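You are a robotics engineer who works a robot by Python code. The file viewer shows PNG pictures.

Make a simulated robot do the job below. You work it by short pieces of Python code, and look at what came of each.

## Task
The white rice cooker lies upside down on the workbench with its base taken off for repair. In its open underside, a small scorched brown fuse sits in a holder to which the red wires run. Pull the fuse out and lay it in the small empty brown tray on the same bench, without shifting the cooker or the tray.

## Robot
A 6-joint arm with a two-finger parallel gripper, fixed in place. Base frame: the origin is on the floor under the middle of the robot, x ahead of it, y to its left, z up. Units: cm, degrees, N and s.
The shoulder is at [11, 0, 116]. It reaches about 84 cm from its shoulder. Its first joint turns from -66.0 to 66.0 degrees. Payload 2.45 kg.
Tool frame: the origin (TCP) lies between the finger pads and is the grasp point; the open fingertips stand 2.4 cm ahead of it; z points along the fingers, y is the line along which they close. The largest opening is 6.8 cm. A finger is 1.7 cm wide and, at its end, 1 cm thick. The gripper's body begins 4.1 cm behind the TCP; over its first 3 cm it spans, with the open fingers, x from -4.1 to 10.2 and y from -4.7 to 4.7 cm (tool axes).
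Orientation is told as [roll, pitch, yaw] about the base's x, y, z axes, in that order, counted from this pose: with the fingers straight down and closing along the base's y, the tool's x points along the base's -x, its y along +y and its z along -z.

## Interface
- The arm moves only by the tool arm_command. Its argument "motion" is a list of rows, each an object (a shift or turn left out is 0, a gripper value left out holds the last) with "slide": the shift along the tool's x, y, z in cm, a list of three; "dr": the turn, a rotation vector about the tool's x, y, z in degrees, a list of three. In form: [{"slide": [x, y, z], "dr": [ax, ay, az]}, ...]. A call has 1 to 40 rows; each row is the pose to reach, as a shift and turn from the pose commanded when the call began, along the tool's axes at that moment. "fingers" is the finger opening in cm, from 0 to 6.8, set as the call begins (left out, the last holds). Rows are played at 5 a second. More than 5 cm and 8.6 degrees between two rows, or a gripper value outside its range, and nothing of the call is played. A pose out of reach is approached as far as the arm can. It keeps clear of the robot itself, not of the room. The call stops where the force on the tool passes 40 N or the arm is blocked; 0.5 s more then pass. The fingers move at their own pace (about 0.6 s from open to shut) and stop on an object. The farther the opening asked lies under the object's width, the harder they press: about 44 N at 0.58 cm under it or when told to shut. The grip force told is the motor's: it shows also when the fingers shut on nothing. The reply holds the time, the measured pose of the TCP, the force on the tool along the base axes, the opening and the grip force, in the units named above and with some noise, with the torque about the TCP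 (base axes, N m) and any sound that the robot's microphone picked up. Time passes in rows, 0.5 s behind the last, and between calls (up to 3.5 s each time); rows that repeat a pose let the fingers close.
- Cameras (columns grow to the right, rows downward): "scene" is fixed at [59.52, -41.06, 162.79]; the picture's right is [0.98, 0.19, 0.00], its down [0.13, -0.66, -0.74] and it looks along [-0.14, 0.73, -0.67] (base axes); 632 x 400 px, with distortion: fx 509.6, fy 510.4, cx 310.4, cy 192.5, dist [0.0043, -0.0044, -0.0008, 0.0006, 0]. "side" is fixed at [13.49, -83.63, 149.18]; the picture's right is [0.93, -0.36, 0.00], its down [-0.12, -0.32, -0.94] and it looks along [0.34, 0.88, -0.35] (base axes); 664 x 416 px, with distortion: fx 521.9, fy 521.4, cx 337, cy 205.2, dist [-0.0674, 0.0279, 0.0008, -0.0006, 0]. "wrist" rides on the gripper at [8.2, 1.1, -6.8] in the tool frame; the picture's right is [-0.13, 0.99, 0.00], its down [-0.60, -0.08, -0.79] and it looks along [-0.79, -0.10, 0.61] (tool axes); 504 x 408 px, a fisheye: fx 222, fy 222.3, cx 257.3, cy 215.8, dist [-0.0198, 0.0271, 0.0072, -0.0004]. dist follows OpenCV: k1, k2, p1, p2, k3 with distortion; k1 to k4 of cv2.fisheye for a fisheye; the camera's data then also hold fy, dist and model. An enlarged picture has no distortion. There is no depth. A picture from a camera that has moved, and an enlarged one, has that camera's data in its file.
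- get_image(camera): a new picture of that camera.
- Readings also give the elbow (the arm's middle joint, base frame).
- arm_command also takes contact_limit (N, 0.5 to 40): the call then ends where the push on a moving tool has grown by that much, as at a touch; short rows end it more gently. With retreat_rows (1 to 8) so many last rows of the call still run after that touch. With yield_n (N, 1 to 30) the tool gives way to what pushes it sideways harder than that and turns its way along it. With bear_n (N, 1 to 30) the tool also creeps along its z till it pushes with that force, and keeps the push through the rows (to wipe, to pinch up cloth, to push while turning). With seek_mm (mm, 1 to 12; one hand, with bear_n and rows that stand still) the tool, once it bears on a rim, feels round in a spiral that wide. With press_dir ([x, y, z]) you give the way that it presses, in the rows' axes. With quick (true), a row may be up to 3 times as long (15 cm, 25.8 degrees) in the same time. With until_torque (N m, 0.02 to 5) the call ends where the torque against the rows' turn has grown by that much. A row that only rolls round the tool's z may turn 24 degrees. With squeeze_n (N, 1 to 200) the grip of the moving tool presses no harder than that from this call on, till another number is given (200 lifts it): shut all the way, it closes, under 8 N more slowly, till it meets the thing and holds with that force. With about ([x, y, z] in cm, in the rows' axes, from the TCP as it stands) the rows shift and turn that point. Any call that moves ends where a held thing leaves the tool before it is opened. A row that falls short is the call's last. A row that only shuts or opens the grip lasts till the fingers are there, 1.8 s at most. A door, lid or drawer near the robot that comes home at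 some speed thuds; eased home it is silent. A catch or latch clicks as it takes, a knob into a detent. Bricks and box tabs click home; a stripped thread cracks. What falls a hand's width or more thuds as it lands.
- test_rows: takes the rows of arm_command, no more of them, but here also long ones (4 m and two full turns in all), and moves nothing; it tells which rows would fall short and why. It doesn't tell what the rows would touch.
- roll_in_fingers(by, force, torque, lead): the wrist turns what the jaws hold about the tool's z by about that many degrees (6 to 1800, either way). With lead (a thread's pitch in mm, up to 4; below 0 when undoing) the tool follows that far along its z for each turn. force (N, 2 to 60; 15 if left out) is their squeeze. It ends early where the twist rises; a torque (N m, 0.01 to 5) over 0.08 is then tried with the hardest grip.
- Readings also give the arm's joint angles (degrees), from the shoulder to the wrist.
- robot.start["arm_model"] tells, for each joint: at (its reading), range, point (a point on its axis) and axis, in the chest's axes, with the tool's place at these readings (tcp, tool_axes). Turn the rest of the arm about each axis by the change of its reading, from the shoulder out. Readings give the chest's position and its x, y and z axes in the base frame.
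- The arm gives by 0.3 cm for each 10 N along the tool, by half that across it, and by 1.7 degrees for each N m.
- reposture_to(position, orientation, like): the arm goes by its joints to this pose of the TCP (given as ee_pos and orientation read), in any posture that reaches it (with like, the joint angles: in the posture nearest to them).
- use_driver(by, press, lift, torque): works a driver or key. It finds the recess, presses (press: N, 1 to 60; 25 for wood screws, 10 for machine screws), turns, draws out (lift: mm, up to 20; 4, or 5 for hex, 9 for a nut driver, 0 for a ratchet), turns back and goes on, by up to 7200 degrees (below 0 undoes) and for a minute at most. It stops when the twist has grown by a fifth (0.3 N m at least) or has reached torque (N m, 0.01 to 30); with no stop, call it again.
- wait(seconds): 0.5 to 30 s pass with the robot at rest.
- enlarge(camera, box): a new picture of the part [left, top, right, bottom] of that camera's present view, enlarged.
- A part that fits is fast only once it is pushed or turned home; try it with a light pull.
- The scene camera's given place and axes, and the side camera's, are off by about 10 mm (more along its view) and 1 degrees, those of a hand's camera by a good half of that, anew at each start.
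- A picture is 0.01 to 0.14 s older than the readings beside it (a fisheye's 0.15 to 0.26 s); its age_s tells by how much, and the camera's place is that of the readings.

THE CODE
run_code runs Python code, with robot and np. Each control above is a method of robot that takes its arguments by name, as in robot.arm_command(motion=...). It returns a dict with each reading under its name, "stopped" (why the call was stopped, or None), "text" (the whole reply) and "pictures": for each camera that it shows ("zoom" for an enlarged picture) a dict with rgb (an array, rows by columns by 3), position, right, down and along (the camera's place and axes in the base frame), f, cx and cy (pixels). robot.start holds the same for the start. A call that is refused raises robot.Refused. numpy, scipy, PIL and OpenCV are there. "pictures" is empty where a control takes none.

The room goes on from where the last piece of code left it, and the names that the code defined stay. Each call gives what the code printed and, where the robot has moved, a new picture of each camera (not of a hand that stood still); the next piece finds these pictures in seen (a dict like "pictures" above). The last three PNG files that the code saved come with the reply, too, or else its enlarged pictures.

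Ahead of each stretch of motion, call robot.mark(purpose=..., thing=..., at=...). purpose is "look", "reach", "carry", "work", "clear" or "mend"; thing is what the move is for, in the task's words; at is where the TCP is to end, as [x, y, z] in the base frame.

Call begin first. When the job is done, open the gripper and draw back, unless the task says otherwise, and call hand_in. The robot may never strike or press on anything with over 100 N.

Request:
begin()

```text
The code runs in /workdir/runs/start0.
time_s: 0.0
ee_pos: [43.94, -7.09, 126.48]
orientation: [0.0, 0.0, 0.0]
contact_force: [0.4, -0.1, -0.9]
ft_torque: [-0.02, -0.03, -0.01]
width: 6.79
finger_force: 0.1
joint angles: [12.1, -6.1, 0.0, 106.8, 0.0, 79.3, -12.1]
elbow: [10.41, 0.31, 147.68]
chest position: [11.09, 0.06, 115.92]
chest axes: [[1.0, 0.0, 0.0], [0.0, 1.0, 0.0], [0.0, 0.0, 1.0]]
at 0 s; pictures: scene, wrist, side
```

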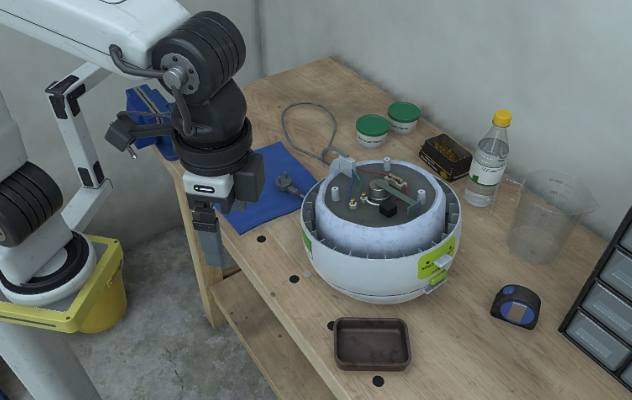

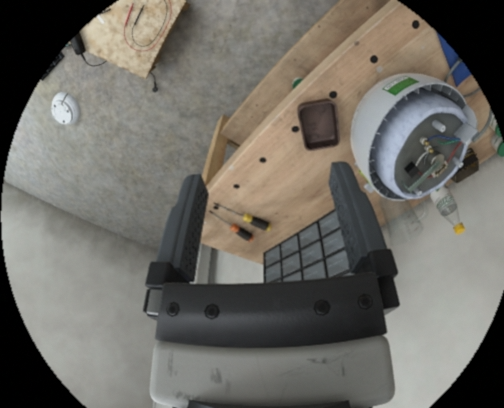

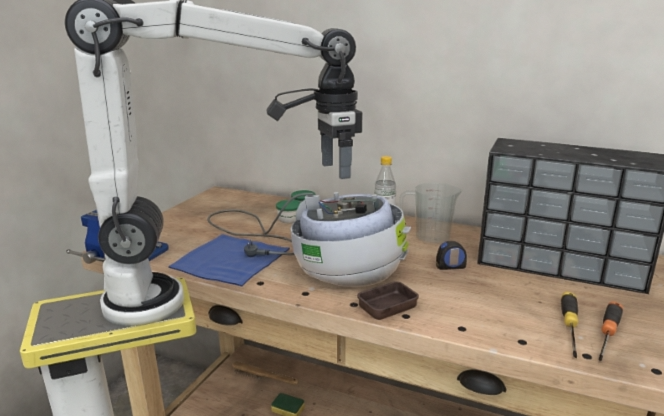

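```python
from PIL import Image
print(robot.start.keys())
print(robot.start['arm_model'])
for k,v in robot.start['pictures'].items():
    print(k,{a:b for a,b in v.items() if a!='rgb'})
z1=robot.enlarge(camera='scene',box=[330,155,435,230])
z2=robot.enlarge(camera='side',box=[290,180,400,250])
z3=robot.enlarge(camera='wrist',box=[385,110,475,200])
for z in (z1,z2,z3):
    p=z['pictures']['zoom'];print(p['rgb'].shape,{a:b for a,b in p.items() if a!='rgb'})
```

```text
dict_keys(['stopped', 'text', 'time_s', 'ee_pos', 'orientation', 'contact_force', 'ft_torque', 'width', 'finger_force', 'joint angles', 'elbow', 'chest position', 'chest axes', 'pictures', 'arm_model'])
{'at': [12.13, -6.13, 0.0, 106.84, -0.01, 79.29, -12.14], 'range': [[-64.0, 64.0], [-18.0, 155.0], [0.0, 0.0], [2.0, 147.0], [-164.0, 164.0], [-115.0, 115.0], [-172.0, 172.0]], 'point': [[0.0, 0.0, -11.8], [0.0, 0.0, 0.0], [-0.99, 0.21, 9.45], [-0.52, 0.11, 31.8], [10.55, -2.27, 32.58], [32.97, -7.09, 28.25], [32.97, -7.09, 21.65]], 'axis': [[0.0, 0.0, -1.0], [0.2101, 0.9777, 0.0], [0.0, 0.0, 0.0], [0.2101, 0.9777, 0.0], [0.9607, -0.2065, -0.1858], [0.2101, 0.9777, -0.0003], [0.0, -0.0003, -1.0]], 'slides': [False, False, False, False, False, False, False], 'tcp': [32.97, -7.09, 10.55], 'tool_axes': [[-1.0, -0.0002, 0.0], [-0.0002, 1.0, -0.0003], [0.0, -0.0003, -1.0]]}
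scene {'position': array([ 59.52, -41.06, 162.79]), 'right': array([0.9825, 0.1862, 0.    ]), 'down': array([ 0.1256, -0.6626, -0.7384]), 'along': array([-0.1375,  0.7254, -0.6744]), 'f': 509.6, 'cx': 310.4, 'cy': 192.5, 'fy': 510.4, 'dist': array([ 0.0043, -0.0044, -0.0008,  0.0006,  0.    ]), 'model': 'radial', 'age_s': 0.1}
wrist {'position': array([ 35.75,  -6.02, 133.37]), 'right': array([1.287e-01, 9.916e-01, 2.000e-04]), 'down': array([ 0.6044, -0.0787,  0.7927]), 'along': array([ 0.7862, -0.1019, -0.6096]), 'f': 222.0, 'cx': 257.3, 'cy': 215.8, 'fy': 222.3, 'dist': array([-0.0198,  0.0271,  0.0072, -0.0004]), 'model': 'fisheye', 'age_s': 0.168}
side {'position': array([ 13.49, -83.63, 149.18]), 'right': array([ 0.933 , -0.3598,  0.    ]), 'down': array([-0.1248, -0.3236, -0.9379]), 'along': array([ 0.3375,  0.8751, -0.3469]), 'f': 521.9, 'cx': 337.0, 'cy': 205.2, 'fy': 521.4, 'dist': array([-0.0674,  0.0279,  0.0008, -0.0006,  0.    ]), 'model': 'radial', 'age_s': 0.087}
(396, 632, 3) {'position': array([ 59.52, -41.06, 162.79]), 'right': array([0.9825, 0.1862, 0.    ]), 'down': array([ 0.1256, -0.6626, -0.7384]), 'along': array([-0.1375,  0.7254, -0.6744]), 'f': 2692.1, 'cx': -64.8, 'cy': 197.8, 'age_s': 0.1}
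(415, 664, 3) {'position': array([ 13.49, -83.63, 149.18]), 'right': array([ 0.933 , -0.3598,  0.    ]), 'down': array([-0.1248, -0.3236, -0.9379]), 'along': array([ 0.3375,  0.8751, -0.3469]), 'f': 3087.3, 'cx': 284.4, 'cy': 149.5, 'age_s': 0.087}
(504, 504, 3) {'position': array([ 35.75,  -6.02, 133.37]), 'right': array([1.287e-01, 9.916e-01, 2.000e-04]), 'down': array([ 0.6044, -0.0787,  0.7927]), 'along': array([ 0.7862, -0.1019, -0.6096]), 'f': 516.5, 'cx': -337.1, 'cy': 476.8, 'age_s': 0.168}
at 0 s; pictures: 002_zoom.png, 003_zoom.png, 004_zoom.png
```

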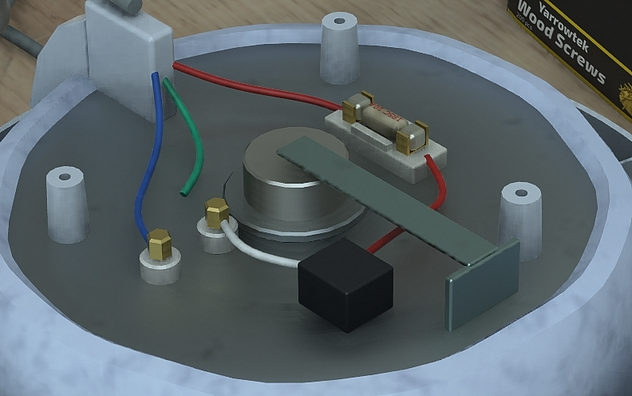

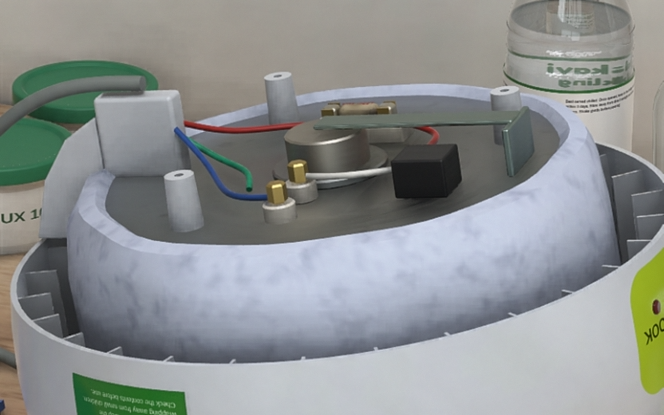

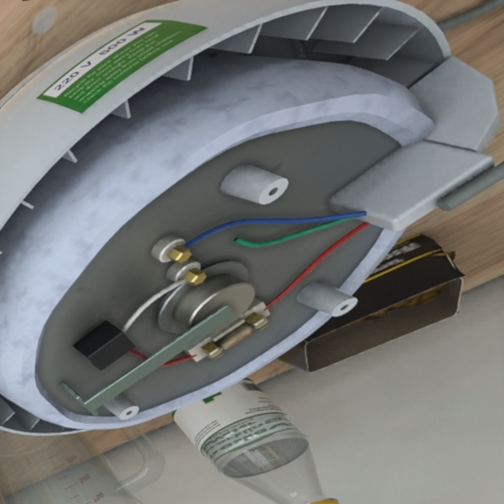

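```python
Z={}
Z['s1']=z1['pictures']['zoom'];Z['d1']=z2['pictures']['zoom'];Z['w1']=z3['pictures']['zoom']
Z['s2']=robot.enlarge(camera='scene',box=[375,168,419,196])['pictures']['zoom']
Z['d2']=robot.enlarge(camera='side',box=[328,185,372,213])['pictures']['zoom']
Z['w2']=robot.enlarge(camera='wrist',box=[425,150,457,182])['pictures']['zoom']
for k in ('s2','d2','w2'):
    p=Z[k];print(p['rgb'].shape,{a:b for a,b in p.items() if a!='rgb'})
```

```text
(396, 632, 3) {'position': array([ 59.52, -41.06, 162.79]), 'right': array([0.9825, 0.1862, 0.    ]), 'down': array([ 0.1256, -0.6626, -0.7384]), 'along': array([-0.1375,  0.7254, -0.6744]), 'f': 7211.3, 'cx': -908.9, 'cy': 345.7, 'age_s': 0.1}
(415, 664, 3) {'position': array([ 13.49, -83.63, 149.18]), 'right': array([ 0.933 , -0.3598,  0.    ]), 'down': array([-0.1248, -0.3236, -0.9379]), 'along': array([ 0.3375,  0.8751, -0.3469]), 'f': 7718.1, 'cx': 139.3, 'cy': 299.3, 'age_s': 0.087}
(504, 504, 3) {'position': array([ 35.75,  -6.02, 133.37]), 'right': array([1.287e-01, 9.916e-01, 2.000e-04]), 'down': array([ 0.6044, -0.0787,  0.7927]), 'along': array([ 0.7862, -0.1019, -0.6096]), 'f': 1458.2, 'cx': -1389.0, 'cy': 703.0, 'age_s': 0.168}
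at 0 s; pictures: 005_zoom.png, 006_zoom.png, 007_zoom.png
```

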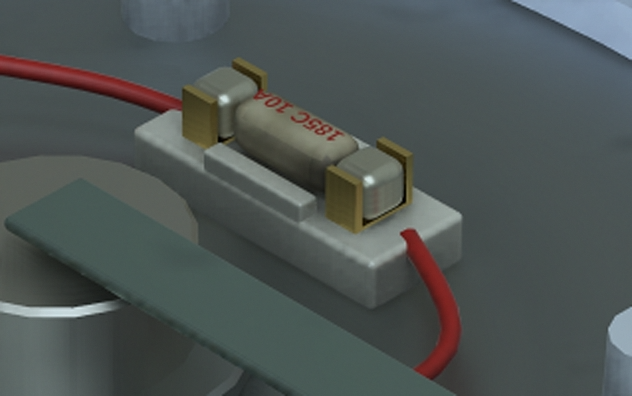

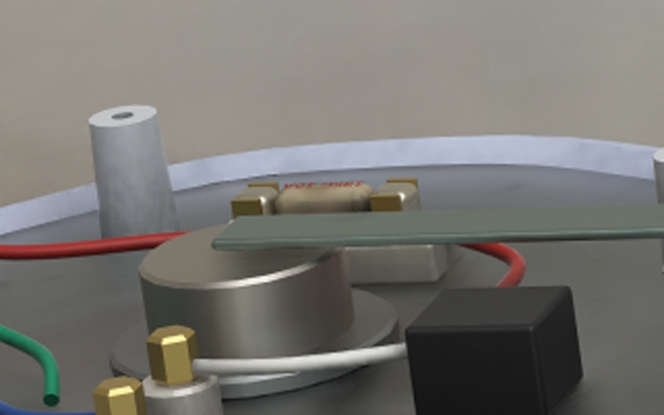

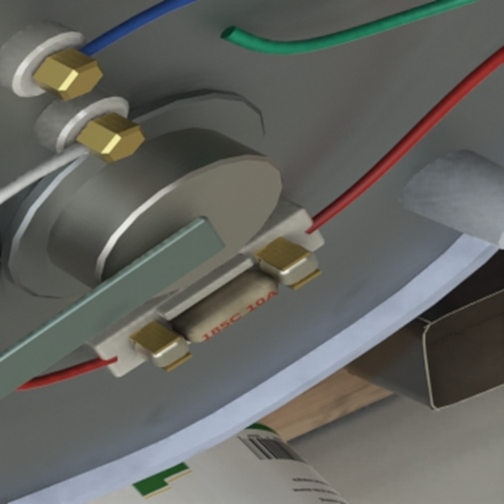

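```python
import cv2
from scipy.spatial.transform import Rotation as Rot
np.set_printoptions(precision=2,suppress=True)
def ray(p,uv):
    if 'model' in p:
        K=np.array([[p['f'],0,p['cx']],[0,p['fy'],p['cy']],[0,0,1.]])
        pt=np.array([[uv]],float)
        if p['model']=='fisheye': x,y=cv2.fisheye.undistortPoints(pt,K,np.array(p['dist']))[0,0]
        else: x,y=cv2.undistortPoints(pt,K,np.array(p['dist']))[0,0]
    else:
        x=(uv[0]-p['cx'])/p['f'];y=(uv[1]-p['cy'])/p['f']
    d=x*p['right']+y*p['down']+p['along']
    return np.array(p['position'],float),d/np.linalg.norm(d)
def tri(rs):
    A=np.zeros((3,3));b=np.zeros(3)
    for o,d in rs:
        M=np.eye(3)-np.outer(d,d);A+=M;b+=M@o
    X=np.linalg.solve(A,b)
    return X,np.array([np.linalg.norm(np.cross(X-o,d)) for o,d in rs])
def proj(p,X):
    v=np.array(X)-p['position'];c=np.array([v@p['right'],v@p['down'],v@p['along']])
    if 'model' in p:
        K=np.array([[p['f'],0,p['cx']],[0,p['fy'],p['cy']],[0,0,1.]])
        if p['model']=='fisheye': return cv2.fisheye.projectPoints(c.reshape(1,1,3),np.zeros(3),np.zeros(3),K,np.array(p['dist']))[0].ravel()
        return cv2.projectPoints(c.reshape(1,1,3),np.zeros(3),np.zeros(3),K,np.array(p['dist']))[0].ravel()
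    return np.array([p['cx']+p['f']*c[0]/c[2],p['cy']+p['f']*c[1]/c[2]])
F={
'postA':{'s1':(65,177),'d1':(179,175),'w1':(274,190)},
'postB':{'s1':(339,21),'d1':(277,75.5),'w1':(345,307)},
'postC':{'s1':(521,193),'d1':(505,90),'w1':(129,412)},
'nut1':{'s1':(159,235),'d1':(276,185),'w1':(181,256)},
'nut2':{'s1':(216,203),'d1':(297,163),'w1':(199,279)},
'green':{'s1':(184,194),'d1':(249,189),'w1':(237,240)},
'lev1':{'s2':(5,222),'d2':(213,243),'w2':(207,216)},
'lev2':{'s2':(81,178),'w2':(224,247)},
'capL':{'s2':(224,80),'d2':(256,190),'w2':(300,270)},
'capR':{'s2':(371,160),'d2':(394,187),'w2':(173,355)},
}
for k,v in F.items():
    print(k,*tri([ray(Z[c],uv) for c,uv in v.items()]))
    cs=list(v)
    for i in range(len(cs)):
        for j in range(i+1,len(cs)):
            print('     ',cs[i],cs[j],*tri([ray(Z[c],v[c]) for c in (cs[i],cs[j])]))
Z['st']=robot.enlarge(camera='scene',box=[315,305,430,390])['pictures']['zoom']
Z['dt']=robot.enlarge(camera='side',box=[345,272,430,325])['pictures']['zoom']
Z['wt']=robot.enlarge(camera='wrist',box=[283,85,355,157])['pictures']['zoom']
```

```text
postA [ 51.16  22.98 105.87] [0.91 1.   0.34]
      s1 d1 [ 51.04  23.24 105.6 ] [0.94 0.94]
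      s1 w1 [ 51.66  23.15 105.31] [0.44 0.44]
      d1 w1 [ 50.32  21.89 107.01] [0.51 0.51]
postB [ 59.04  32.42 106.04] [0.99 1.12 0.39]
      s1 d1 [ 59.    33.05 105.56] [1.02 1.02]
      s1 w1 [ 59.62  32.48 105.64] [0.48 0.48]
      d1 w1 [ 57.41  29.98 107.74] [0.5 0.5]
postC [ 65.12  22.7  107.81] [0.99 1.05 0.28]
      s1 d1 [ 65.16  23.15 107.43] [1. 1.]
      s1 w1 [ 65.84  22.92 107.23] [0.44 0.44]
      d1 w1 [ 63.5   21.15 109.15] [0.32 0.32]
nut1 [ 54.42  20.75 105.85] [0.86 1.02 0.33]
      s1 d1 [ 54.34  21.19 105.49] [0.92 0.92]
      s1 w1 [ 54.99  20.91 105.3 ] [0.36 0.36]
      d1 w1 [ 53.37  19.5  107.09] [0.49 0.49]
nut2 [ 56.    22.54 105.94] [0.91 1.02 0.35]
      s1 d1 [ 55.93  22.94 105.57] [0.94 0.94]
      s1 w1 [ 56.57  22.68 105.42] [0.42 0.42]
      d1 w1 [ 54.89  21.23 107.2 ] [0.48 0.48]
green [ 54.84  24.8  104.18] [0.95 1.05 0.4 ]
      s1 d1 [ 54.73  25.16 103.81] [0.97 0.97]
      s1 w1 [ 55.4   24.91 103.69] [0.47 0.47]
      d1 w1 [ 53.86  23.61 105.4 ] [0.55 0.55]
lev1 [ 57.62  24.79 106.47] [0.95 1.04 0.34]
      s2 d2 [ 57.57  25.2  106.1 ] [0.97 0.97]
      s2 w2 [ 58.21  24.95 105.95] [0.46 0.46]
      d2 w2 [ 56.35  23.24 107.83] [0.45 0.45]
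lev2 [ 59.03  25.78 106.06] [0.44 0.44]
      s2 w2 [ 59.03  25.78 106.06] [0.44 0.44]
capL [ 59.98  28.69 105.79] [0.96 1.08 0.34]
      s2 d2 [ 59.96  29.24 105.36] [0.99 0.99]
      s2 w2 [ 60.59  28.84 105.29] [0.44 0.44]
      d2 w2 [ 58.44  26.66 107.34] [0.45 0.45]
capR [ 61.81  27.05 106.18] [0.97 1.08 0.35]
      s2 d2 [ 61.81  27.63 105.72] [1. 1.]
      s2 w2 [ 62.46  27.2  105.69] [0.45 0.45]
      d2 w2 [ 60.23  25.16 107.68] [0.44 0.44]
at 0 s; pictures: 008_zoom.png, 009_zoom.png, 010_zoom.png
```

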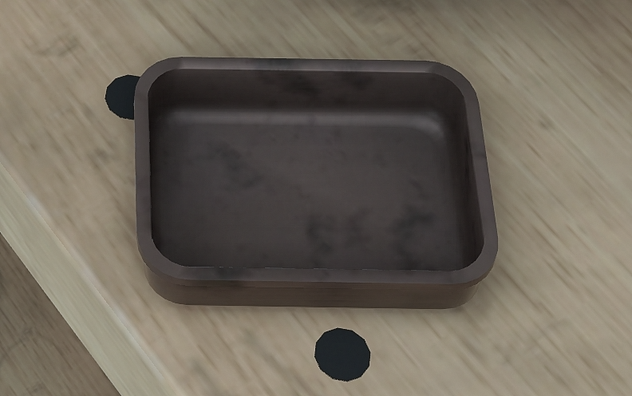

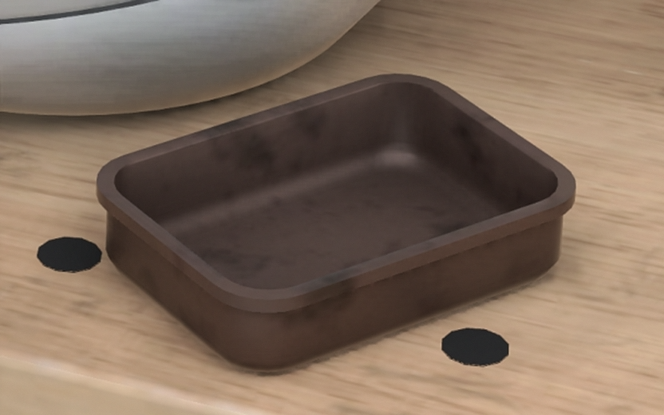

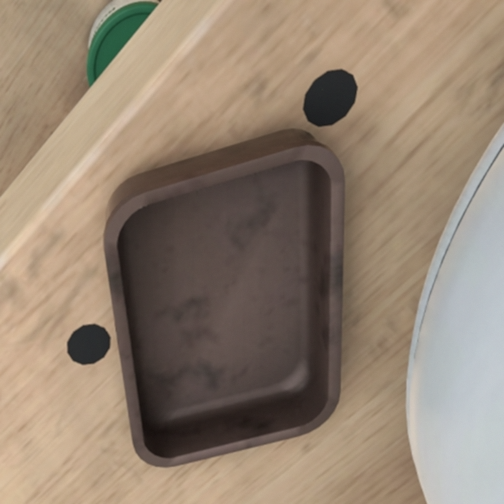

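```python
Z['sg']=robot.enlarge(camera='scene',box=[150,165,290,280])['pictures']['zoom']
Z['dg']=robot.enlarge(camera='side',box=[290,105,390,190])['pictures']['zoom']
Z['wg']=robot.enlarge(camera='wrist',box=[150,120,390,320])['pictures']['zoom']
tcp=np.array(robot.start['ee_pos'])
for k in ('sg','dg','wg'):
    print(k)
    for sy in (-1,1):
        for yy in (3.4,4.4):
            print([proj(Z[k],tcp+np.array([sx*.85,sy*yy,-2.4])) for sx in (-1,1)])
```

```text
sg
[array([264.43, 312.07]), array([321.03, 320.53])]
[array([252.59, 338.59]), array([309.95, 347.3 ])]
[array([336.78, 150.15]), array([388.62, 157.17])]
[array([346.34, 128.73]), array([397.56, 135.57])]
dg
[array([357.08, 371.59]), array([405.08, 365.94])]
[array([368.65, 380.36]), array([417.08, 374.59])]
[array([284.44, 316.53]), array([329.71, 311.61])]
[array([274.58, 309.05]), array([319.47, 304.23])]
wg
[array([107.  , 158.77]), array([124.6, 196.7])]
[array([ 76.45, 161.97]), array([ 96.98, 199.29])]
[array([329.47, 135.46]), array([324.32, 177.97])]
[array([364.53, 131.78]), array([355.57, 175.04])]
at 0 s; pictures: 011_zoom.png, 012_zoom.png, 013_zoom.png
```

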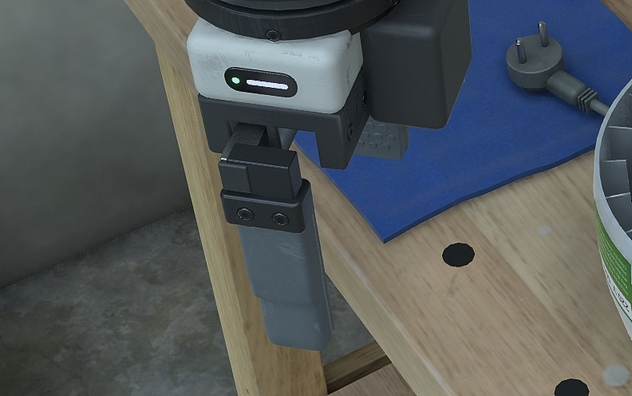

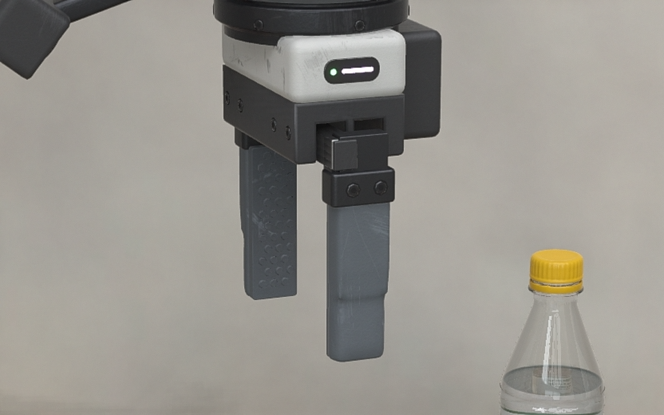

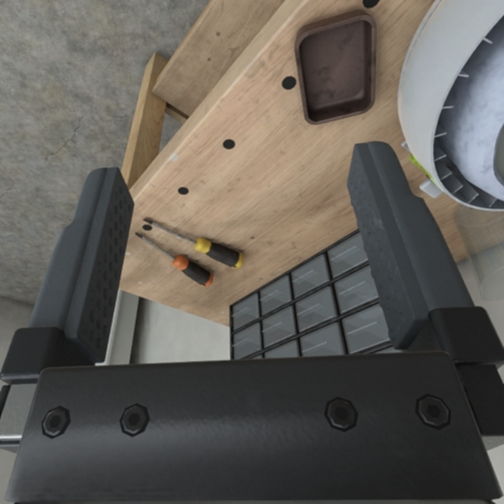

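```python
P0=robot.start['pictures']
for k in P0:
    Image.fromarray(P0[k]['rgb']).resize((P0[k]['rgb'].shape[1]*2,P0[k]['rgb'].shape[0]*2),Image.LANCZOS).save(f'big_{k}.png')
```

```text
at 0 s; pictures: big_scene.png, big_wrist.png, big_side.png
```

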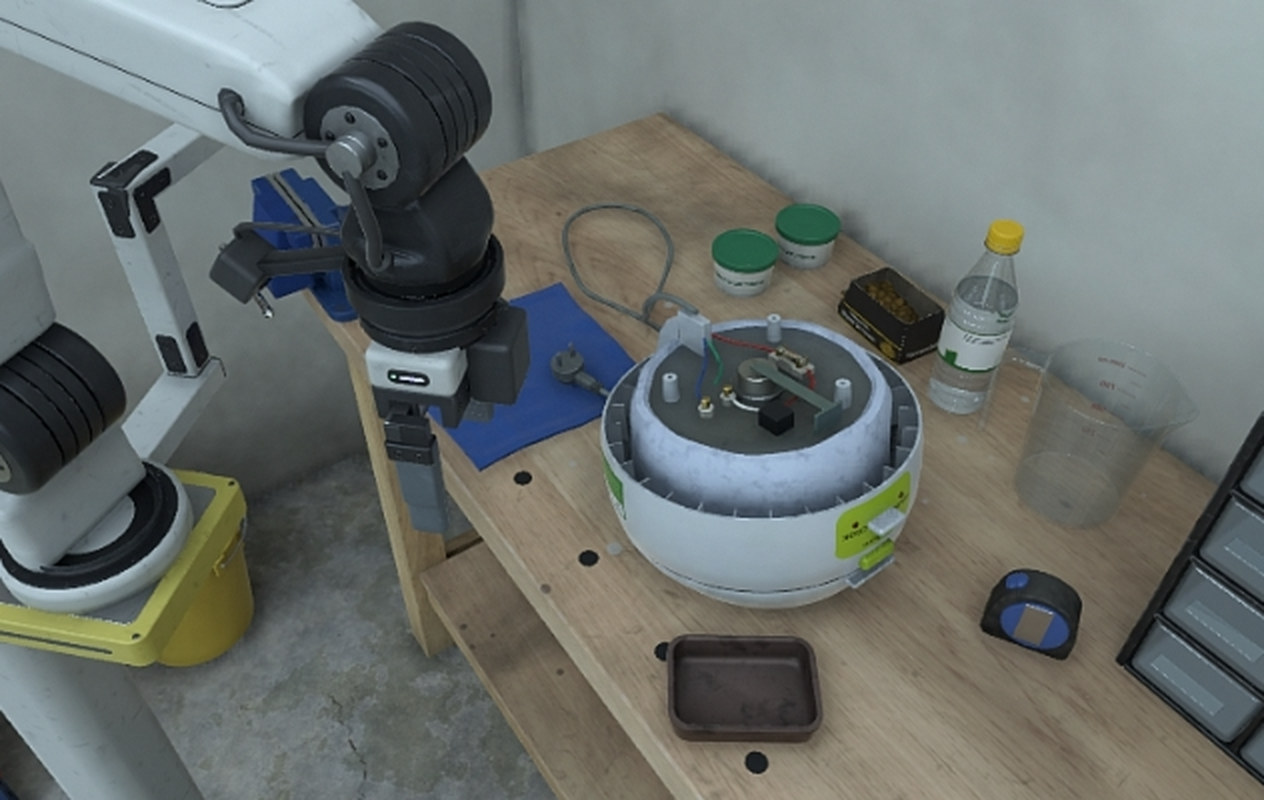

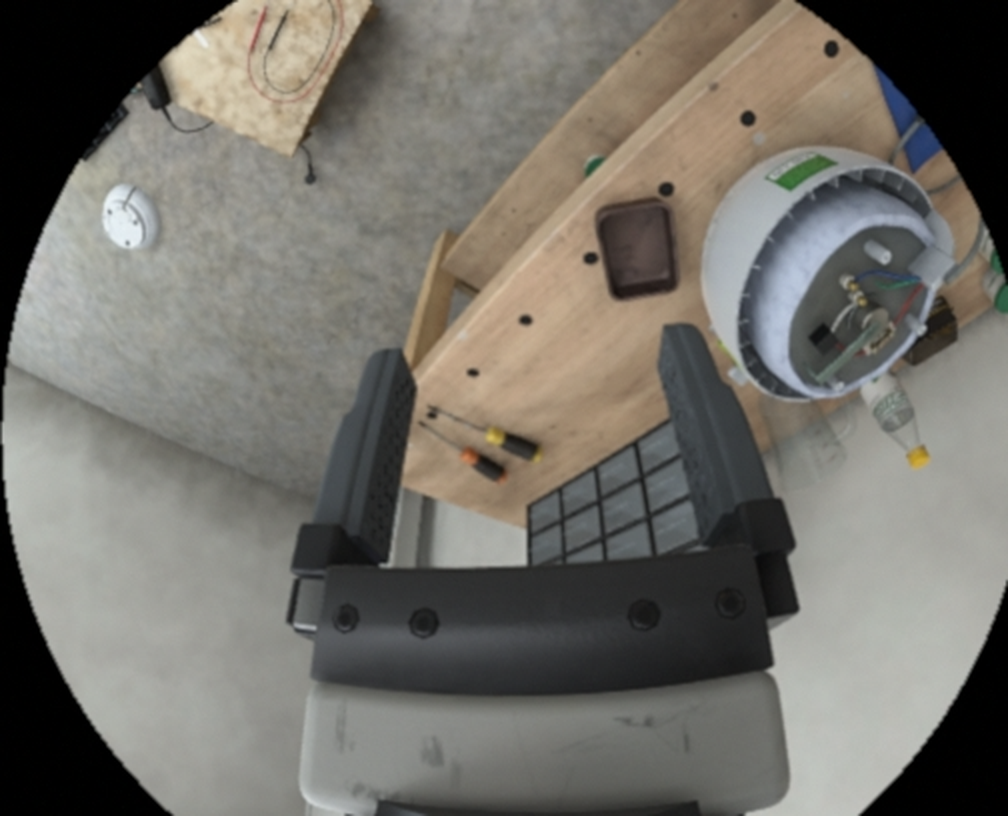

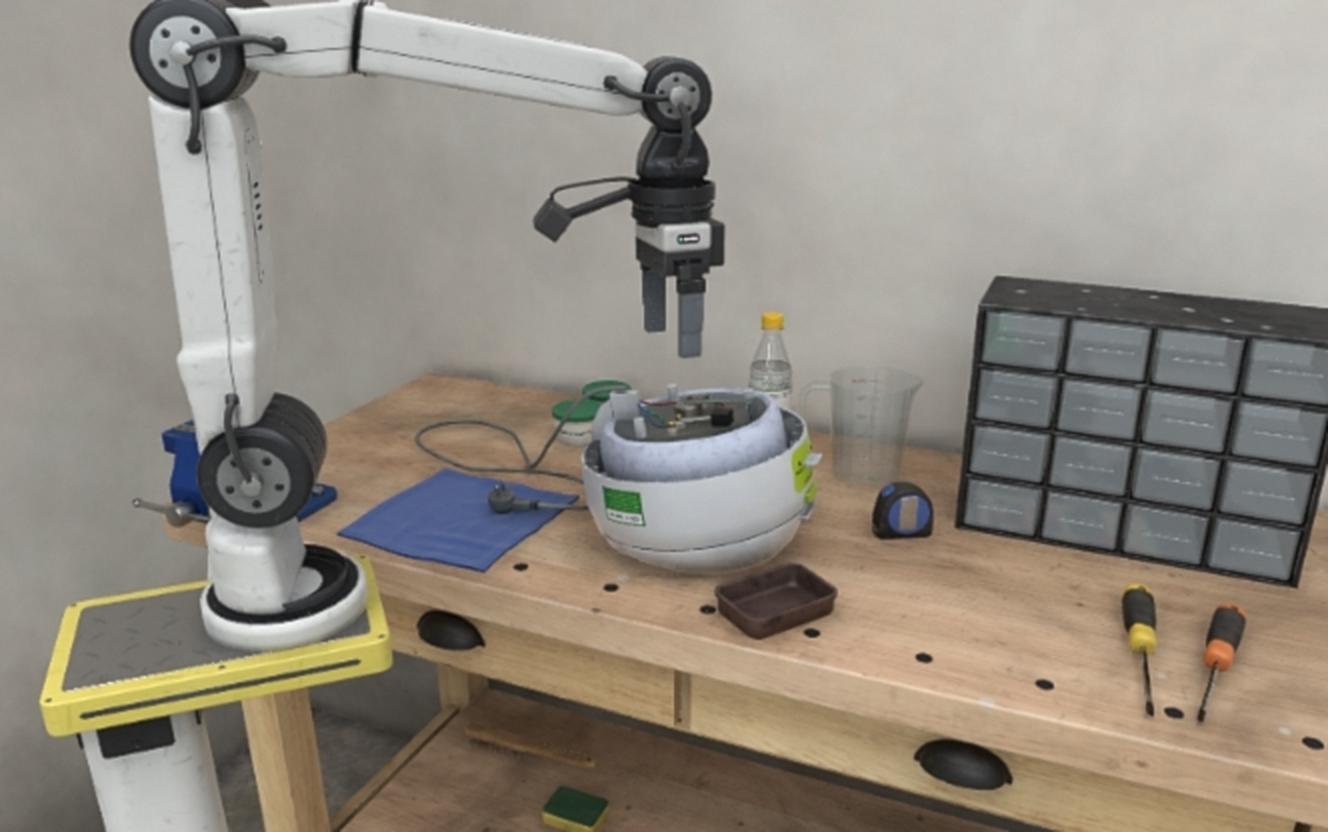

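```python
from scipy.optimize import least_squares
R0=np.diag([-1.,1,-1])
def Rof(o): return Rot.from_euler('xyz',o,degrees=True).as_matrix()@R0
def ori(R): return Rot.from_matrix(R@R0.T).as_euler('xyz',degrees=True)
Z['s0']=P0['scene'];Z['d0']=P0['side'];Z['w0']=P0['wrist']
POSE={k:(np.array(robot.start['ee_pos']),Rof(robot.start['orientation'])) for k in Z}
def blob(p,uv,r=6):
    g=p['rgb'].astype(float).mean(2);u,v=int(round(uv[0])),int(round(uv[1]))
    w=g[v-r:v+r+1,u-r:u+r+1];bg=np.percentile(w,80);m=np.clip(bg-w-0.3*(bg-w.min()),0,None)
    yy,xx=np.mgrid[v-r:v+r+1,u-r:u+r+1]
    return ((m*xx).sum()/m.sum(),(m*yy).sum()/m.sum())
def hb(c,u,v): return blob(Z[c],(u/2,v/2))
F['h1']={'s0':hb('s0',523,478),'d0':hb('d0',520,567),'w0':hb('w0',831,48)}
F['h2']={'s0':hb('s0',588,558),'d0':hb('d0',611,587),'w0':hb('w0',748,118)}
F['h3']={'dt':(69.5,254),'wt':(330,97.5)}
F['h4']={'st':(342.5,354.5),'dt':(475,346.5),'wt':(88.5,344)}
F['h5']={'d0':hb('d0',924,657),'w0':hb('w0',525,320)}
F['h6']={'d0':hb('d0',1044,684),'w0':hb('w0',472,372)}
F['cap']={'s0':(502.3,118),'dg':(556,270),'w0':(458.7,228.3)}
F['cloth']={'sg':(385,241),'d0':(241.5,285)}
F['corner']={'s0':(330,56),'d0':(213,187)}
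# points known in the tool frame
G=[('dg',(358,360),(0,-4.35,2.37)),('dg',(273.5,297.5),(0,3.42,2.38)),('sg',(297,347.5),(0,-4.35,2.37)),('sg',(404,160),(-0.78,3.42,2.38)),
   ('wg',(119,167),(0.78,-3.42,2.35)),('wg',(134,203),(-0.78,-3.4,2.3)),('wg',(355,143),(0.78,3.42,2.35)),('wg',(347,182),(-0.78,3.4,2.3))]
def corr(p,d):
    q=dict(p);M=np.array([p['right'],p['down'],p['along']]).T
    q['position']=p['position']+M@d[:3]
    M2=M@Rot.from_rotvec(np.radians(d[3:])).as_matrix()
    q['right'],q['down'],q['along']=M2.T
    return q
CI={'s':0,'d':1,'w':2}
def BA(F,G,verbose=True):
    names=list(F);X0=[tri([ray(Z[c],uv) for c,uv in F[n].items()])[0] for n in names]
    def res(x):
        D=x[:18].reshape(3,6);X=x[18:].reshape(-1,3);r=[]
        C={c:corr(Z[c],D[CI[c[0]]]) for c in Z}
        for n,P in zip(names,X):
            for c,uv in F[n].items():
                s=max(0.0005*Z[c]['f'],0.4 if 'model' in Z[c] else 1.0)*(3 if n in('corner','cloth','cap','capL','capR') else 1)
                r+=list((proj(C[c],P)-uv)/s)
        for c,uv,t in G:
            P=POSE[c][0]+POSE[c][1]@np.array(t);s=0.07*Z[c]['f']/np.linalg.norm(P-Z[c]['position'])
            r+=list((proj(C[c],P)-uv)/s)
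        hz=np.array([P[2] for n,P in zip(names,X) if n[0]=='h' and len(n)==2]);r+=list((hz-hz.mean())/0.03)
        r+=list((D/np.array([[.7,.7,1.2,.7,.7,.7]]*2+[[.4,.4,.7,.4,.4,.4]])).ravel())
        return np.array(r)
    s=least_squares(res,np.r_[np.zeros(18),np.ravel(X0)],loss='soft_l1')
    D=s.x[:18].reshape(3,6);X=dict(zip(names,s.x[18:].reshape(-1,3)))
    if verbose:
        print(D,s.cost,len(s.fun))
        for n in names: print(n,X[n],[ (c,np.round(proj(corr(Z[c],D[CI[c[0]]]),X[n])-uv,1).tolist()) for c,uv in F[n].items()])
    return D,X
D,X=BA(F,G)
n=np.cross(X['postC']-X['postA'],X['postB']-X['postA']);n/=np.linalg.norm(n);print(n,np.degrees(np.arccos(n[2])),np.degrees(np.arctan2(-n[1],-n[0])))
a=X['capR']-X['capL'];print(a,np.linalg.norm(a),np.degrees(np.arctan2(a[1],a[0])))
```

```text
[[-0.71 -0.1   0.56  0.02  0.15 -0.14]
 [ 0.42  0.18  0.62 -0.21  0.47  0.16]
 [-0.52 -0.25  0.53  0.    0.02 -0.16]] 11.265852059195009 142
postA [ 51.25  21.81 106.05] [('s1', [0.0, -0.4]), ('d1', [-0.7, 0.3]), ('w1', [-0.2, 0.2])]
postB [ 59.09  31.26 106.08] [('s1', [-0.1, -0.3]), ('d1', [0.6, 0.1]), ('w1', [-0.0, -0.2])]
postC [ 65.14  21.84 107.73] [('s1', [0.1, 0.0]), ('d1', [-0.6, 0.3]), ('w1', [-0.1, 0.4])]
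nut1 [ 54.49  19.68 105.98] [('s1', [-0.1, 2.4]), ('d1', [0.4, -0.5]), ('w1', [1.1, 0.2])]
nut2 [ 56.05  21.48 106.04] [('s1', [0.2, 0.6]), ('d1', [-0.3, -0.7]), ('w1', [0.1, -0.1])]
green [ 54.9   23.68 104.31] [('s1', [0.2, -0.7]), ('d1', [0.3, -0.4]), ('w1', [-0.5, -1.0])]
lev1 [ 57.67  23.76 106.52] [('s2', [0.7, -2.1]), ('d2', [-1.6, -0.2]), ('w2', [-0.2, -0.1])]
lev2 [ 58.47  24.58 106.6 ] [('s2', [-0.1, 0.7]), ('w2', [0.1, 0.0])]
capL [ 60.02  27.61 105.8 ] [('s2', [-0.4, 2.7]), ('d2', [-0.6, 1.2]), ('w2', [0.3, 0.3])]
capR [ 61.85  26.04 106.19] [('s2', [0.2, 0.8]), ('d2', [0.9, -1.6]), ('w2', [0.0, -0.1])]
h1 [37.02 23.67 88.84] [('s0', [0.0, 0.1]), ('d0', [0.1, 0.4]), ('w0', [0.3, -0.0])]
h2 [45.35 15.32 88.84] [('s0', [0.0, 0.2]), ('d0', [0.1, 0.2]), ('w0', [0.5, -0.0])]
h3 [53.75  7.02 88.83] [('dt', [-0.0, -1.5]), ('wt', [-0.2, -0.1])]
h4 [62.07 -1.32 88.82] [('st', [-0.1, -0.5]), ('dt', [0.5, -1.6]), ('wt', [-0.6, -0.1])]
h5 [70.19 -9.71 88.84] [('d0', [-0.1, 0.4]), ('w0', [0.2, 0.2])]
h6 [ 78.5  -18.03  88.84] [('d0', [-0.1, 0.3]), ('w0', [0.1, 0.3])]
cap [ 79.05  43.34 109.24] [('s0', [-0.1, 0.1]), ('dg', [0.3, 1.2]), ('w0', [0.5, 0.6])]
cloth [32.78 23.64 89.13] [('sg', [-0.7, -1.1]), ('d0', [0.7, 0.6])]
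corner [ 38.29 100.67  88.49] [('s0', [-0.1, -0.2]), ('d0', [0.2, 0.2])]
[-0.12  0.1   0.99] 8.823083945362688 -38.72560685308833
[ 1.82 -1.57  0.38] 2.4392404877074783 -40.76666298530255
at 0 s; pictures: none, as the robot has not moved
```

```python
C={c:corr(Z[c],D[CI[c[0]]]) for c in Z}
def onplane(p,uv,P,n):
    o,d=ray(p,uv);return o+d*((P-o)@n)/(d@n)
O=(X['capL']+X['capR'])/2
h1=onplane(C['s2'],(134,130),O-n*.9,n);h2=onplane(C['s2'],(373,265),O-n*.9,n)
u=h2-h1;print(np.linalg.norm(u));u/=np.linalg.norm(u);print(u,np.degrees(np.arctan2(u[1],u[0])))
v=np.cross(n,u);B=np.array([u,v,n])
loc=lambda P:B@(P-O)
for nm,ob in {'Lnear outL':{'s2':(182,90),'d2':(231,202),'w2':(310,252)},'Lnear outR':{'s2':(210,105),'d2':(262,201),'w2':(280,269)},
 'Rnear outL':{'s2':(326,169),'d2':(371,198),'w2':(177,338)},'Rnear outR':{'s2':(355,185),'d2':(402,197),'w2':(153,354)},
 'Rfar outR':{'s2':(413,153),'d2':(417,178),'w2':(167,373)},'Lfar outL':{'s2':(240,58),'d2':(249,183),'w2':(321,273)},
 'hold nearR':{'s2':(373,265),'w2':(95,346)},'hold farR':{'s2':(463,212),'w2':(116,378)},'hold nearL':{'s2':(134,130),'w2':(305,208)},
 'wall nearR':{'s2':(301,205),'w2':(163,311)},'wall nearL':{'s2':(204,151),'w2':(249,256)}}.items():
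    P,e=tri([ray(C[c],uv) for c,uv in ob.items()]);print(nm,loc(P),e)
for k in ('postA','postB','postC','lev1','lev2','capL','capR'):print(k,loc(X[k]))
print('thermo edge',[loc(onplane(C['s2'],uv,O+n*.2,n)) for uv in [(100,156),(150,170),(190,200),(198,225)]])
P,e=tri([ray(C['s1'],(173,27)),ray(C['d1'],(180,92))]);print('block',loc(P),e)
P,e=tri([ray(C['s1'],(519,240)),ray(C['d1'],(528,107))]);print('lever plate',loc(P),e)
ez=np.array([0,0,1.])
for zz in (91,91.3,91.6,91.9):
    print(zz,[onplane(C['st'],uv,ez*zz,ez)[:2] for uv in [(135,56),(474,61),(503,284),(135,280)]],[onplane(C['dt'],uv,ez*zz,ez)[:2] for uv in [(97,180),(400,74),(575,185),(265,299)]])
```

```text
4.055555222874074
[ 0.74 -0.66  0.15] -41.71870547267989
Lnear outL [-1.49 -0.44 -0.03] [0.02 0.02 0.04]
Lnear outR [-0.97 -0.48 -0.02] [0.02 0.03 0.  ]
Rnear outL [ 0.98 -0.48 -0.01] [0.02 0.03 0.03]
Rnear outR [ 1.48 -0.48 -0.01] [0.03 0.04 0.02]
Rfar outR [ 1.47  0.47 -0.01] [0.02 0.03 0.03]
Lfar outL [-1.49  0.51 -0.03] [0.01 0.03 0.03]
hold nearR [ 1.98 -0.72 -0.8 ] [0.02 0.02]
hold farR [ 2.06  0.71 -0.71] [0.03 0.03]
hold nearL [-2.04 -0.74 -0.75] [0. 0.]
wall nearR [ 0.75 -0.68 -0.57] [0.04 0.04]
wall nearL [-0.86 -0.71 -0.53] [0.02 0.02]
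postA [ -3.84 -10.18   0.73]
postB [-4.26  2.09  0.73]
postC [ 6.65 -0.91  0.73]
lev1 [-0.31 -4.46  0.62]
lev2 [-0.24 -3.31  0.67]
capL [-1.22 -0.02 -0.01]
capR [1.22 0.02 0.01]
thermo edge [array([-0.92, -2.36,  0.2 ]), array([-0.29, -2.15,  0.2 ]), array([ 0.49, -2.26,  0.2 ]), array([ 0.93, -2.55,  0.2 ])]
block [-6.41 -3.29  1.93] [0.06 0.06]
lever plate [ 8.06 -2.51  0.53] [0.01 0.01]
91 [array([53.8 ,  7.24]), array([65.56,  9.29]), array([66.9,  0.9]), array([55.1 , -1.21])] [array([54.55,  6.98]), array([65.25,  9.27]), array([66.82,  1.83]), array([56.21, -0.3 ])]
91.3 [array([53.82,  7.04]), array([65.53,  9.08]), array([66.87,  0.73]), array([55.12, -1.38])] [array([54.34,  6.51]), array([64.98,  8.79]), array([66.55,  1.39]), array([55.99, -0.73])]
91.6 [array([53.84,  6.84]), array([65.5 ,  8.87]), array([66.83,  0.55]), array([55.13, -1.54])] [array([54.13,  6.04]), array([64.72,  8.31]), array([66.27,  0.95]), array([55.77, -1.16])]
91.9 [array([53.86,  6.64]), array([65.47,  8.66]), array([66.8 ,  0.38]), array([55.15, -1.71])] [array([53.92,  5.57]), array([64.45,  7.83]), array([66.  ,  0.51]), array([55.56, -1.59])]
at 0 s; pictures: none, as the robot has not moved
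```

```python
cmdP=np.array(robot.start['ee_pos'],float);cmdR=Rof([0,0,0])
def mkrows(poses):
    return [{'slide':(cmdR.T@(P-cmdP)).tolist(),'dr':np.degrees(Rot.from_matrix(cmdR.T@R).as_rotvec()).tolist()} for P,R in poses]
def bez(pts,t):
    pts=[np.array(p,float) for p in pts]
    while len(pts)>1: pts=[a*(1-t)+b*t for a,b in zip(pts,pts[1:])]
    return pts[0]
def path(ctrl,R1,N,r0=0,r1=1):
    pts=[cmdP]+list(ctrl);ts=np.linspace(0,1,400);Q=np.array([bez(pts,t) for t in ts]);L=np.r_[0,np.cumsum(np.linalg.norm(np.diff(Q,axis=0),axis=1))];L/=L[-1]
    rv=Rot.from_matrix(cmdR.T@R1).as_rotvec();out=[]
    for i in range(1,N+1):
        s=i/N;s=s*s*(3-2*s);t=np.interp(s,L,ts)
        out.append((bez(pts,t),cmdR@Rot.from_rotvec(rv*np.clip((s-r0)/(r1-r0),0,1)).as_matrix()))
    return out
def go(poses,**kw):
    global cmdP,cmdR
    r=robot.arm_command(motion=mkrows(poses),**kw)
    if r['stopped'] is None: cmdP,cmdR=poses[-1]
    else: cmdP,cmdR=np.array(r['ee_pos']),Rof(r['orientation'])
    print(r['text']);print('cmd',cmdP,ori(cmdR));return r
Rg=np.array([-u,v,-n]).T
Ppre=O+n*(2.4+3.0)
pp=path([Ppre+n*12,Ppre],Rg,16,0,0.92)
print(Ppre,ori(Rg))
t=robot.test_rows(motion=mkrows(pp));print(t['text'])
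```

```text
[ 60.29  27.34 111.33] [  0.46  -8.81 -41.72]
every row is in reach
at 0 s; pictures: scene, wrist, side
```

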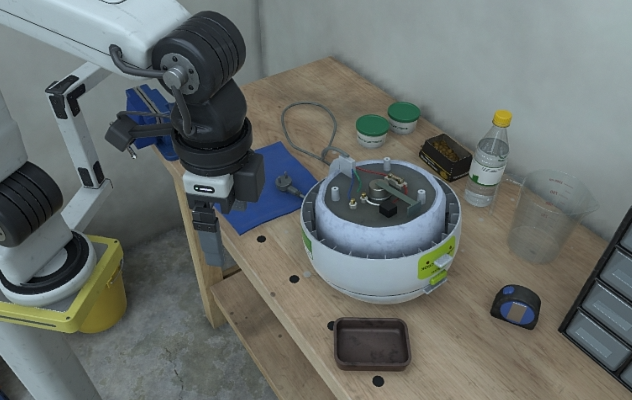

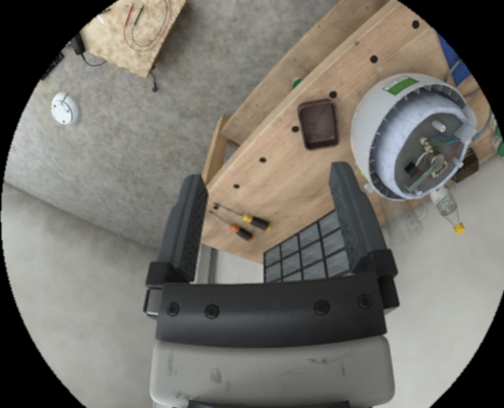

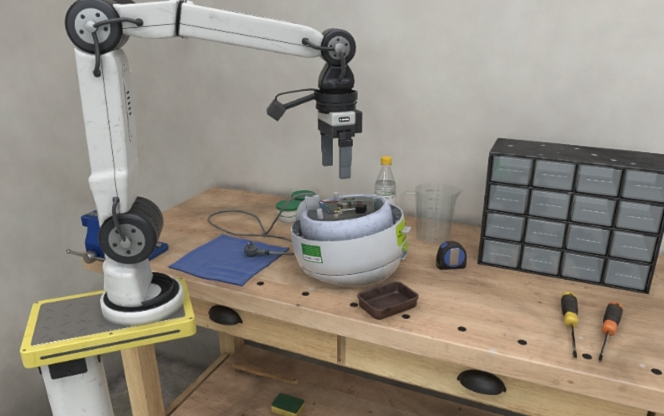

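```python
Ppre=O+n*(2.4+2.5)
pp=path([Ppre+n*12,Ppre],Rg,16,0,0.92)
robot.mark(purpose='reach',thing='the scorched brown fuse',at=Ppre.tolist())
r1=go(pp,fingers=2.0)
```

```text
time_s: 3.6
ee_pos: [60.57, 27.29, 110.93]
orientation: [0.6, -8.7, -41.5]
contact_force: [-0.8, 0.5, -0.4]
ft_torque: [0.0, -0.01, 0.03]
width: 1.99
finger_force: 0.1
joint angles: [-31.4, 39.9, 0.0, 71.8, -9.0, 65.4, 76.5]
elbow: [30.32, 11.92, 138.37]
joints allow a turn about the tool's z of: [90.0, -250.0]
chest position: [11.09, 0.06, 115.92]
chest axes: [[1.0, 0.0, 0.0], [0.0, 1.0, 0.0], [0.0, 0.0, 1.0]]
cmd [ 60.35  27.3  110.84] [  0.46  -8.81 -41.72]
at 4 s; pictures: scene, wrist, side
```

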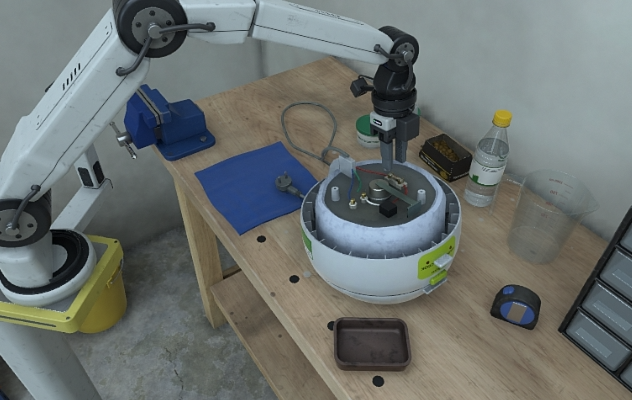

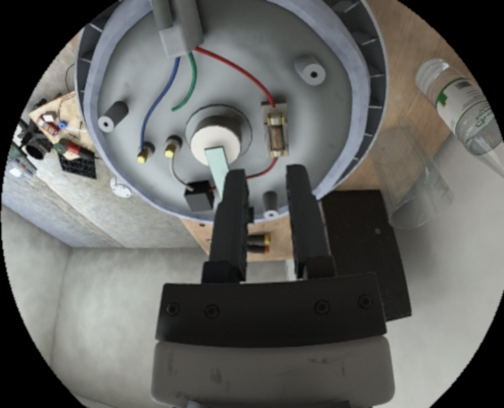

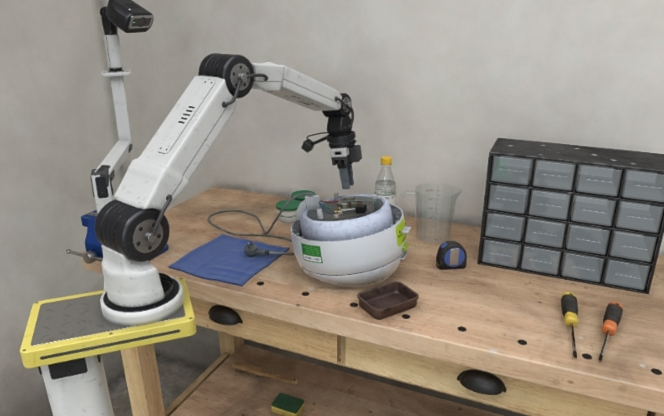

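```python
rr=[]
def zoom(name,cam,box):
    r=robot.enlarge(camera=cam,box=box);Z[name]=r['pictures']['zoom'];rr.append(r)
    return r
a=zoom('s3','scene',[364,155,428,195]);zoom('d3','side',[320,173,378,209]);zoom('w3','wrist',[218,92,322,196])
print(a.keys());print(a['text'])
for k in ('s3','d3','w3'):
    POSE[k]=(np.array(r1['ee_pos']),Rof(r1['orientation']))
    p=Z[k];print({a:b for a,b in p.items() if a!='rgb'})
    C[k]=corr(Z[k],D[CI[k[0]]])
    for sy in (-1,1):
        for yy in (1,2):
            print(k,sy*yy,[proj(C[k],POSE[k][0]+POSE[k][1]@np.array([sx*.85,sy*yy,2.4])) for sx in (1,-1)])
    for sv in (-.48,.48): print('clips',[proj(C[k],O+su*u+sv*v) for su in (-1.48,-.98,.98,1.48)])
```

```text
dict_keys(['stopped', 'text', '9.89 times; it has an f, cx and cy of its own', 'pictures'])
9.89 times; it has an f, cx and cy of its own
{'position': array([ 59.52, -41.06, 162.79]), 'right': array([0.98, 0.19, 0.  ]), 'down': array([ 0.13, -0.66, -0.74]), 'along': array([-0.14,  0.73, -0.67]), 'f': 5038.7, 'cx': -530.0, 'cy': 370.6, 'age_s': 0.085}
s3 -1 [array([248.24,  93.45]), array([320.5 , 132.01])]
s3 -2 [array([205.53, 116.86]), array([277.59, 155.95])]
s3 1 [array([332.31,  47.37]), array([404.95,  84.9 ])]
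s3 2 [array([373.69,  24.68]), array([446.51,  61.71])]
clips [array([231.56, 191.3 ]), array([251.93, 202.62]), array([333.35, 247.88]), array([354.53, 259.65])]
clips [array([271.34, 169.35]), array([291.77, 180.54]), array([373.41, 225.23]), array([394.64, 236.85])]
{'position': array([ 13.49, -83.63, 149.18]), 'right': array([ 0.93, -0.36,  0.  ]), 'down': array([-0.12, -0.32, -0.94]), 'along': array([ 0.34,  0.88, -0.35]), 'f': 5977.6, 'cx': 194.3, 'cy': 370.5, 'age_s': 0.105}
d3 -1 [array([278.35, 183.39]), array([354.23, 180.55])]
d3 -2 [array([262.71, 198.31]), array([339.05, 195.52])]
d3 1 [array([308.98, 154.17]), array([383.97, 151.23])]
d3 2 [array([323.99, 139.86]), array([398.53, 136.87])]
clips [array([265.62, 293.89]), array([287.56, 293.22]), array([374.18, 290.54]), array([396.44, 289.85])]
clips [array([280.53, 279.32]), array([302.34, 278.62]), array([388.48, 275.88]), array([410.61, 275.17])]
{'position': array([ 54.43,  33.95, 116.33]), 'right': array([0.75, 0.66, 0.03]), 'down': array([ 0.3 , -0.38,  0.88]), 'along': array([ 0.58, -0.65, -0.48]), 'f': 904.5, 'cx': 189.9, 'cy': 584.8, 'age_s': 0.186}
w3 -1 [array([151.28, 381.51]), array([171.8 , 479.51])]
w3 -2 [array([ 70.2, 389.6]), array([ 99.33, 485.88])]
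w3 1 [array([318.27, 364.85]), array([320.59, 466.43])]
w3 2 [array([404.28, 356.27]), array([396.97, 459.72])]
clips [array([175.11, 201.21]), array([180.26, 236.04]), array([197.63, 353.37]), array([201.45, 379.2 ])]
clips [array([248.65, 192.46]), array([251.45, 227.86]), array([260.89, 346.95]), array([262.97, 373.14])]
at 4 s; pictures: 018_zoom.png, 019_zoom.png, 020_zoom.png
```

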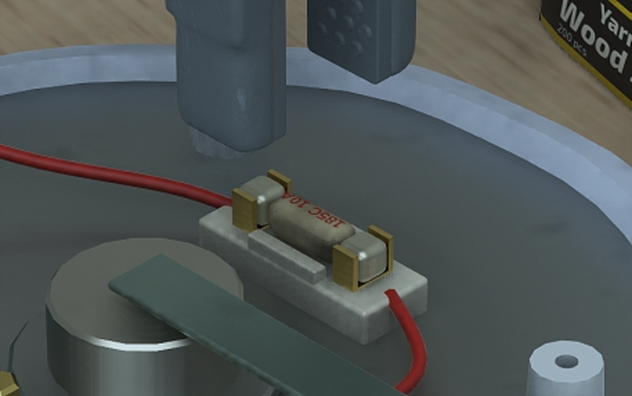

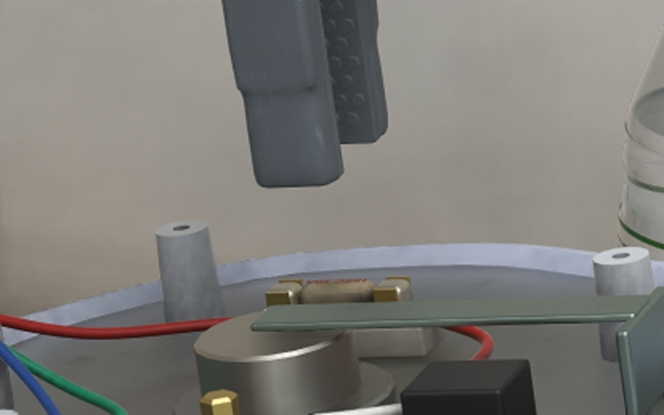

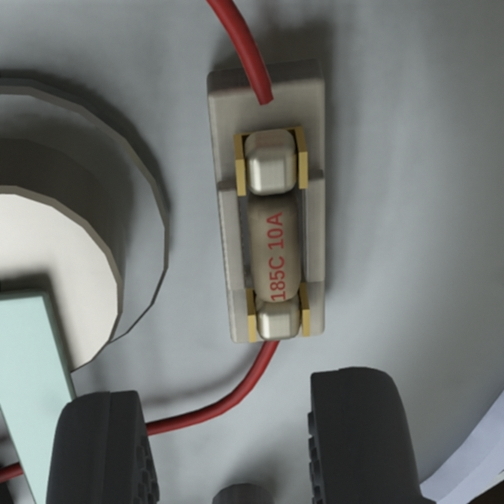

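```python
zoom('w4','wrist',[246,98,310,162]);zoom('w5','wrist',[222,150,314,215]);zoom('w6','wrist',[90,50,335,225])
for k in ('w4','w5','w6'): POSE[k]=(np.array(r1['ee_pos']),Rof(r1['orientation']));print(Z[k]['position'],Z[k]['f'])
print(seen['wrist']['position'],r1['pictures']['wrist']['position'] if r1['pictures'] else None)
```

```text
[ 54.43  33.95 116.33] 1425.3
[ 54.43  33.95 116.33] 1158.1
[ 54.43  33.95 116.33] 301.8
[ 54.43  33.95 116.33] None
at 4 s; pictures: 021_zoom.png, 022_zoom.png, 023_zoom.png
```

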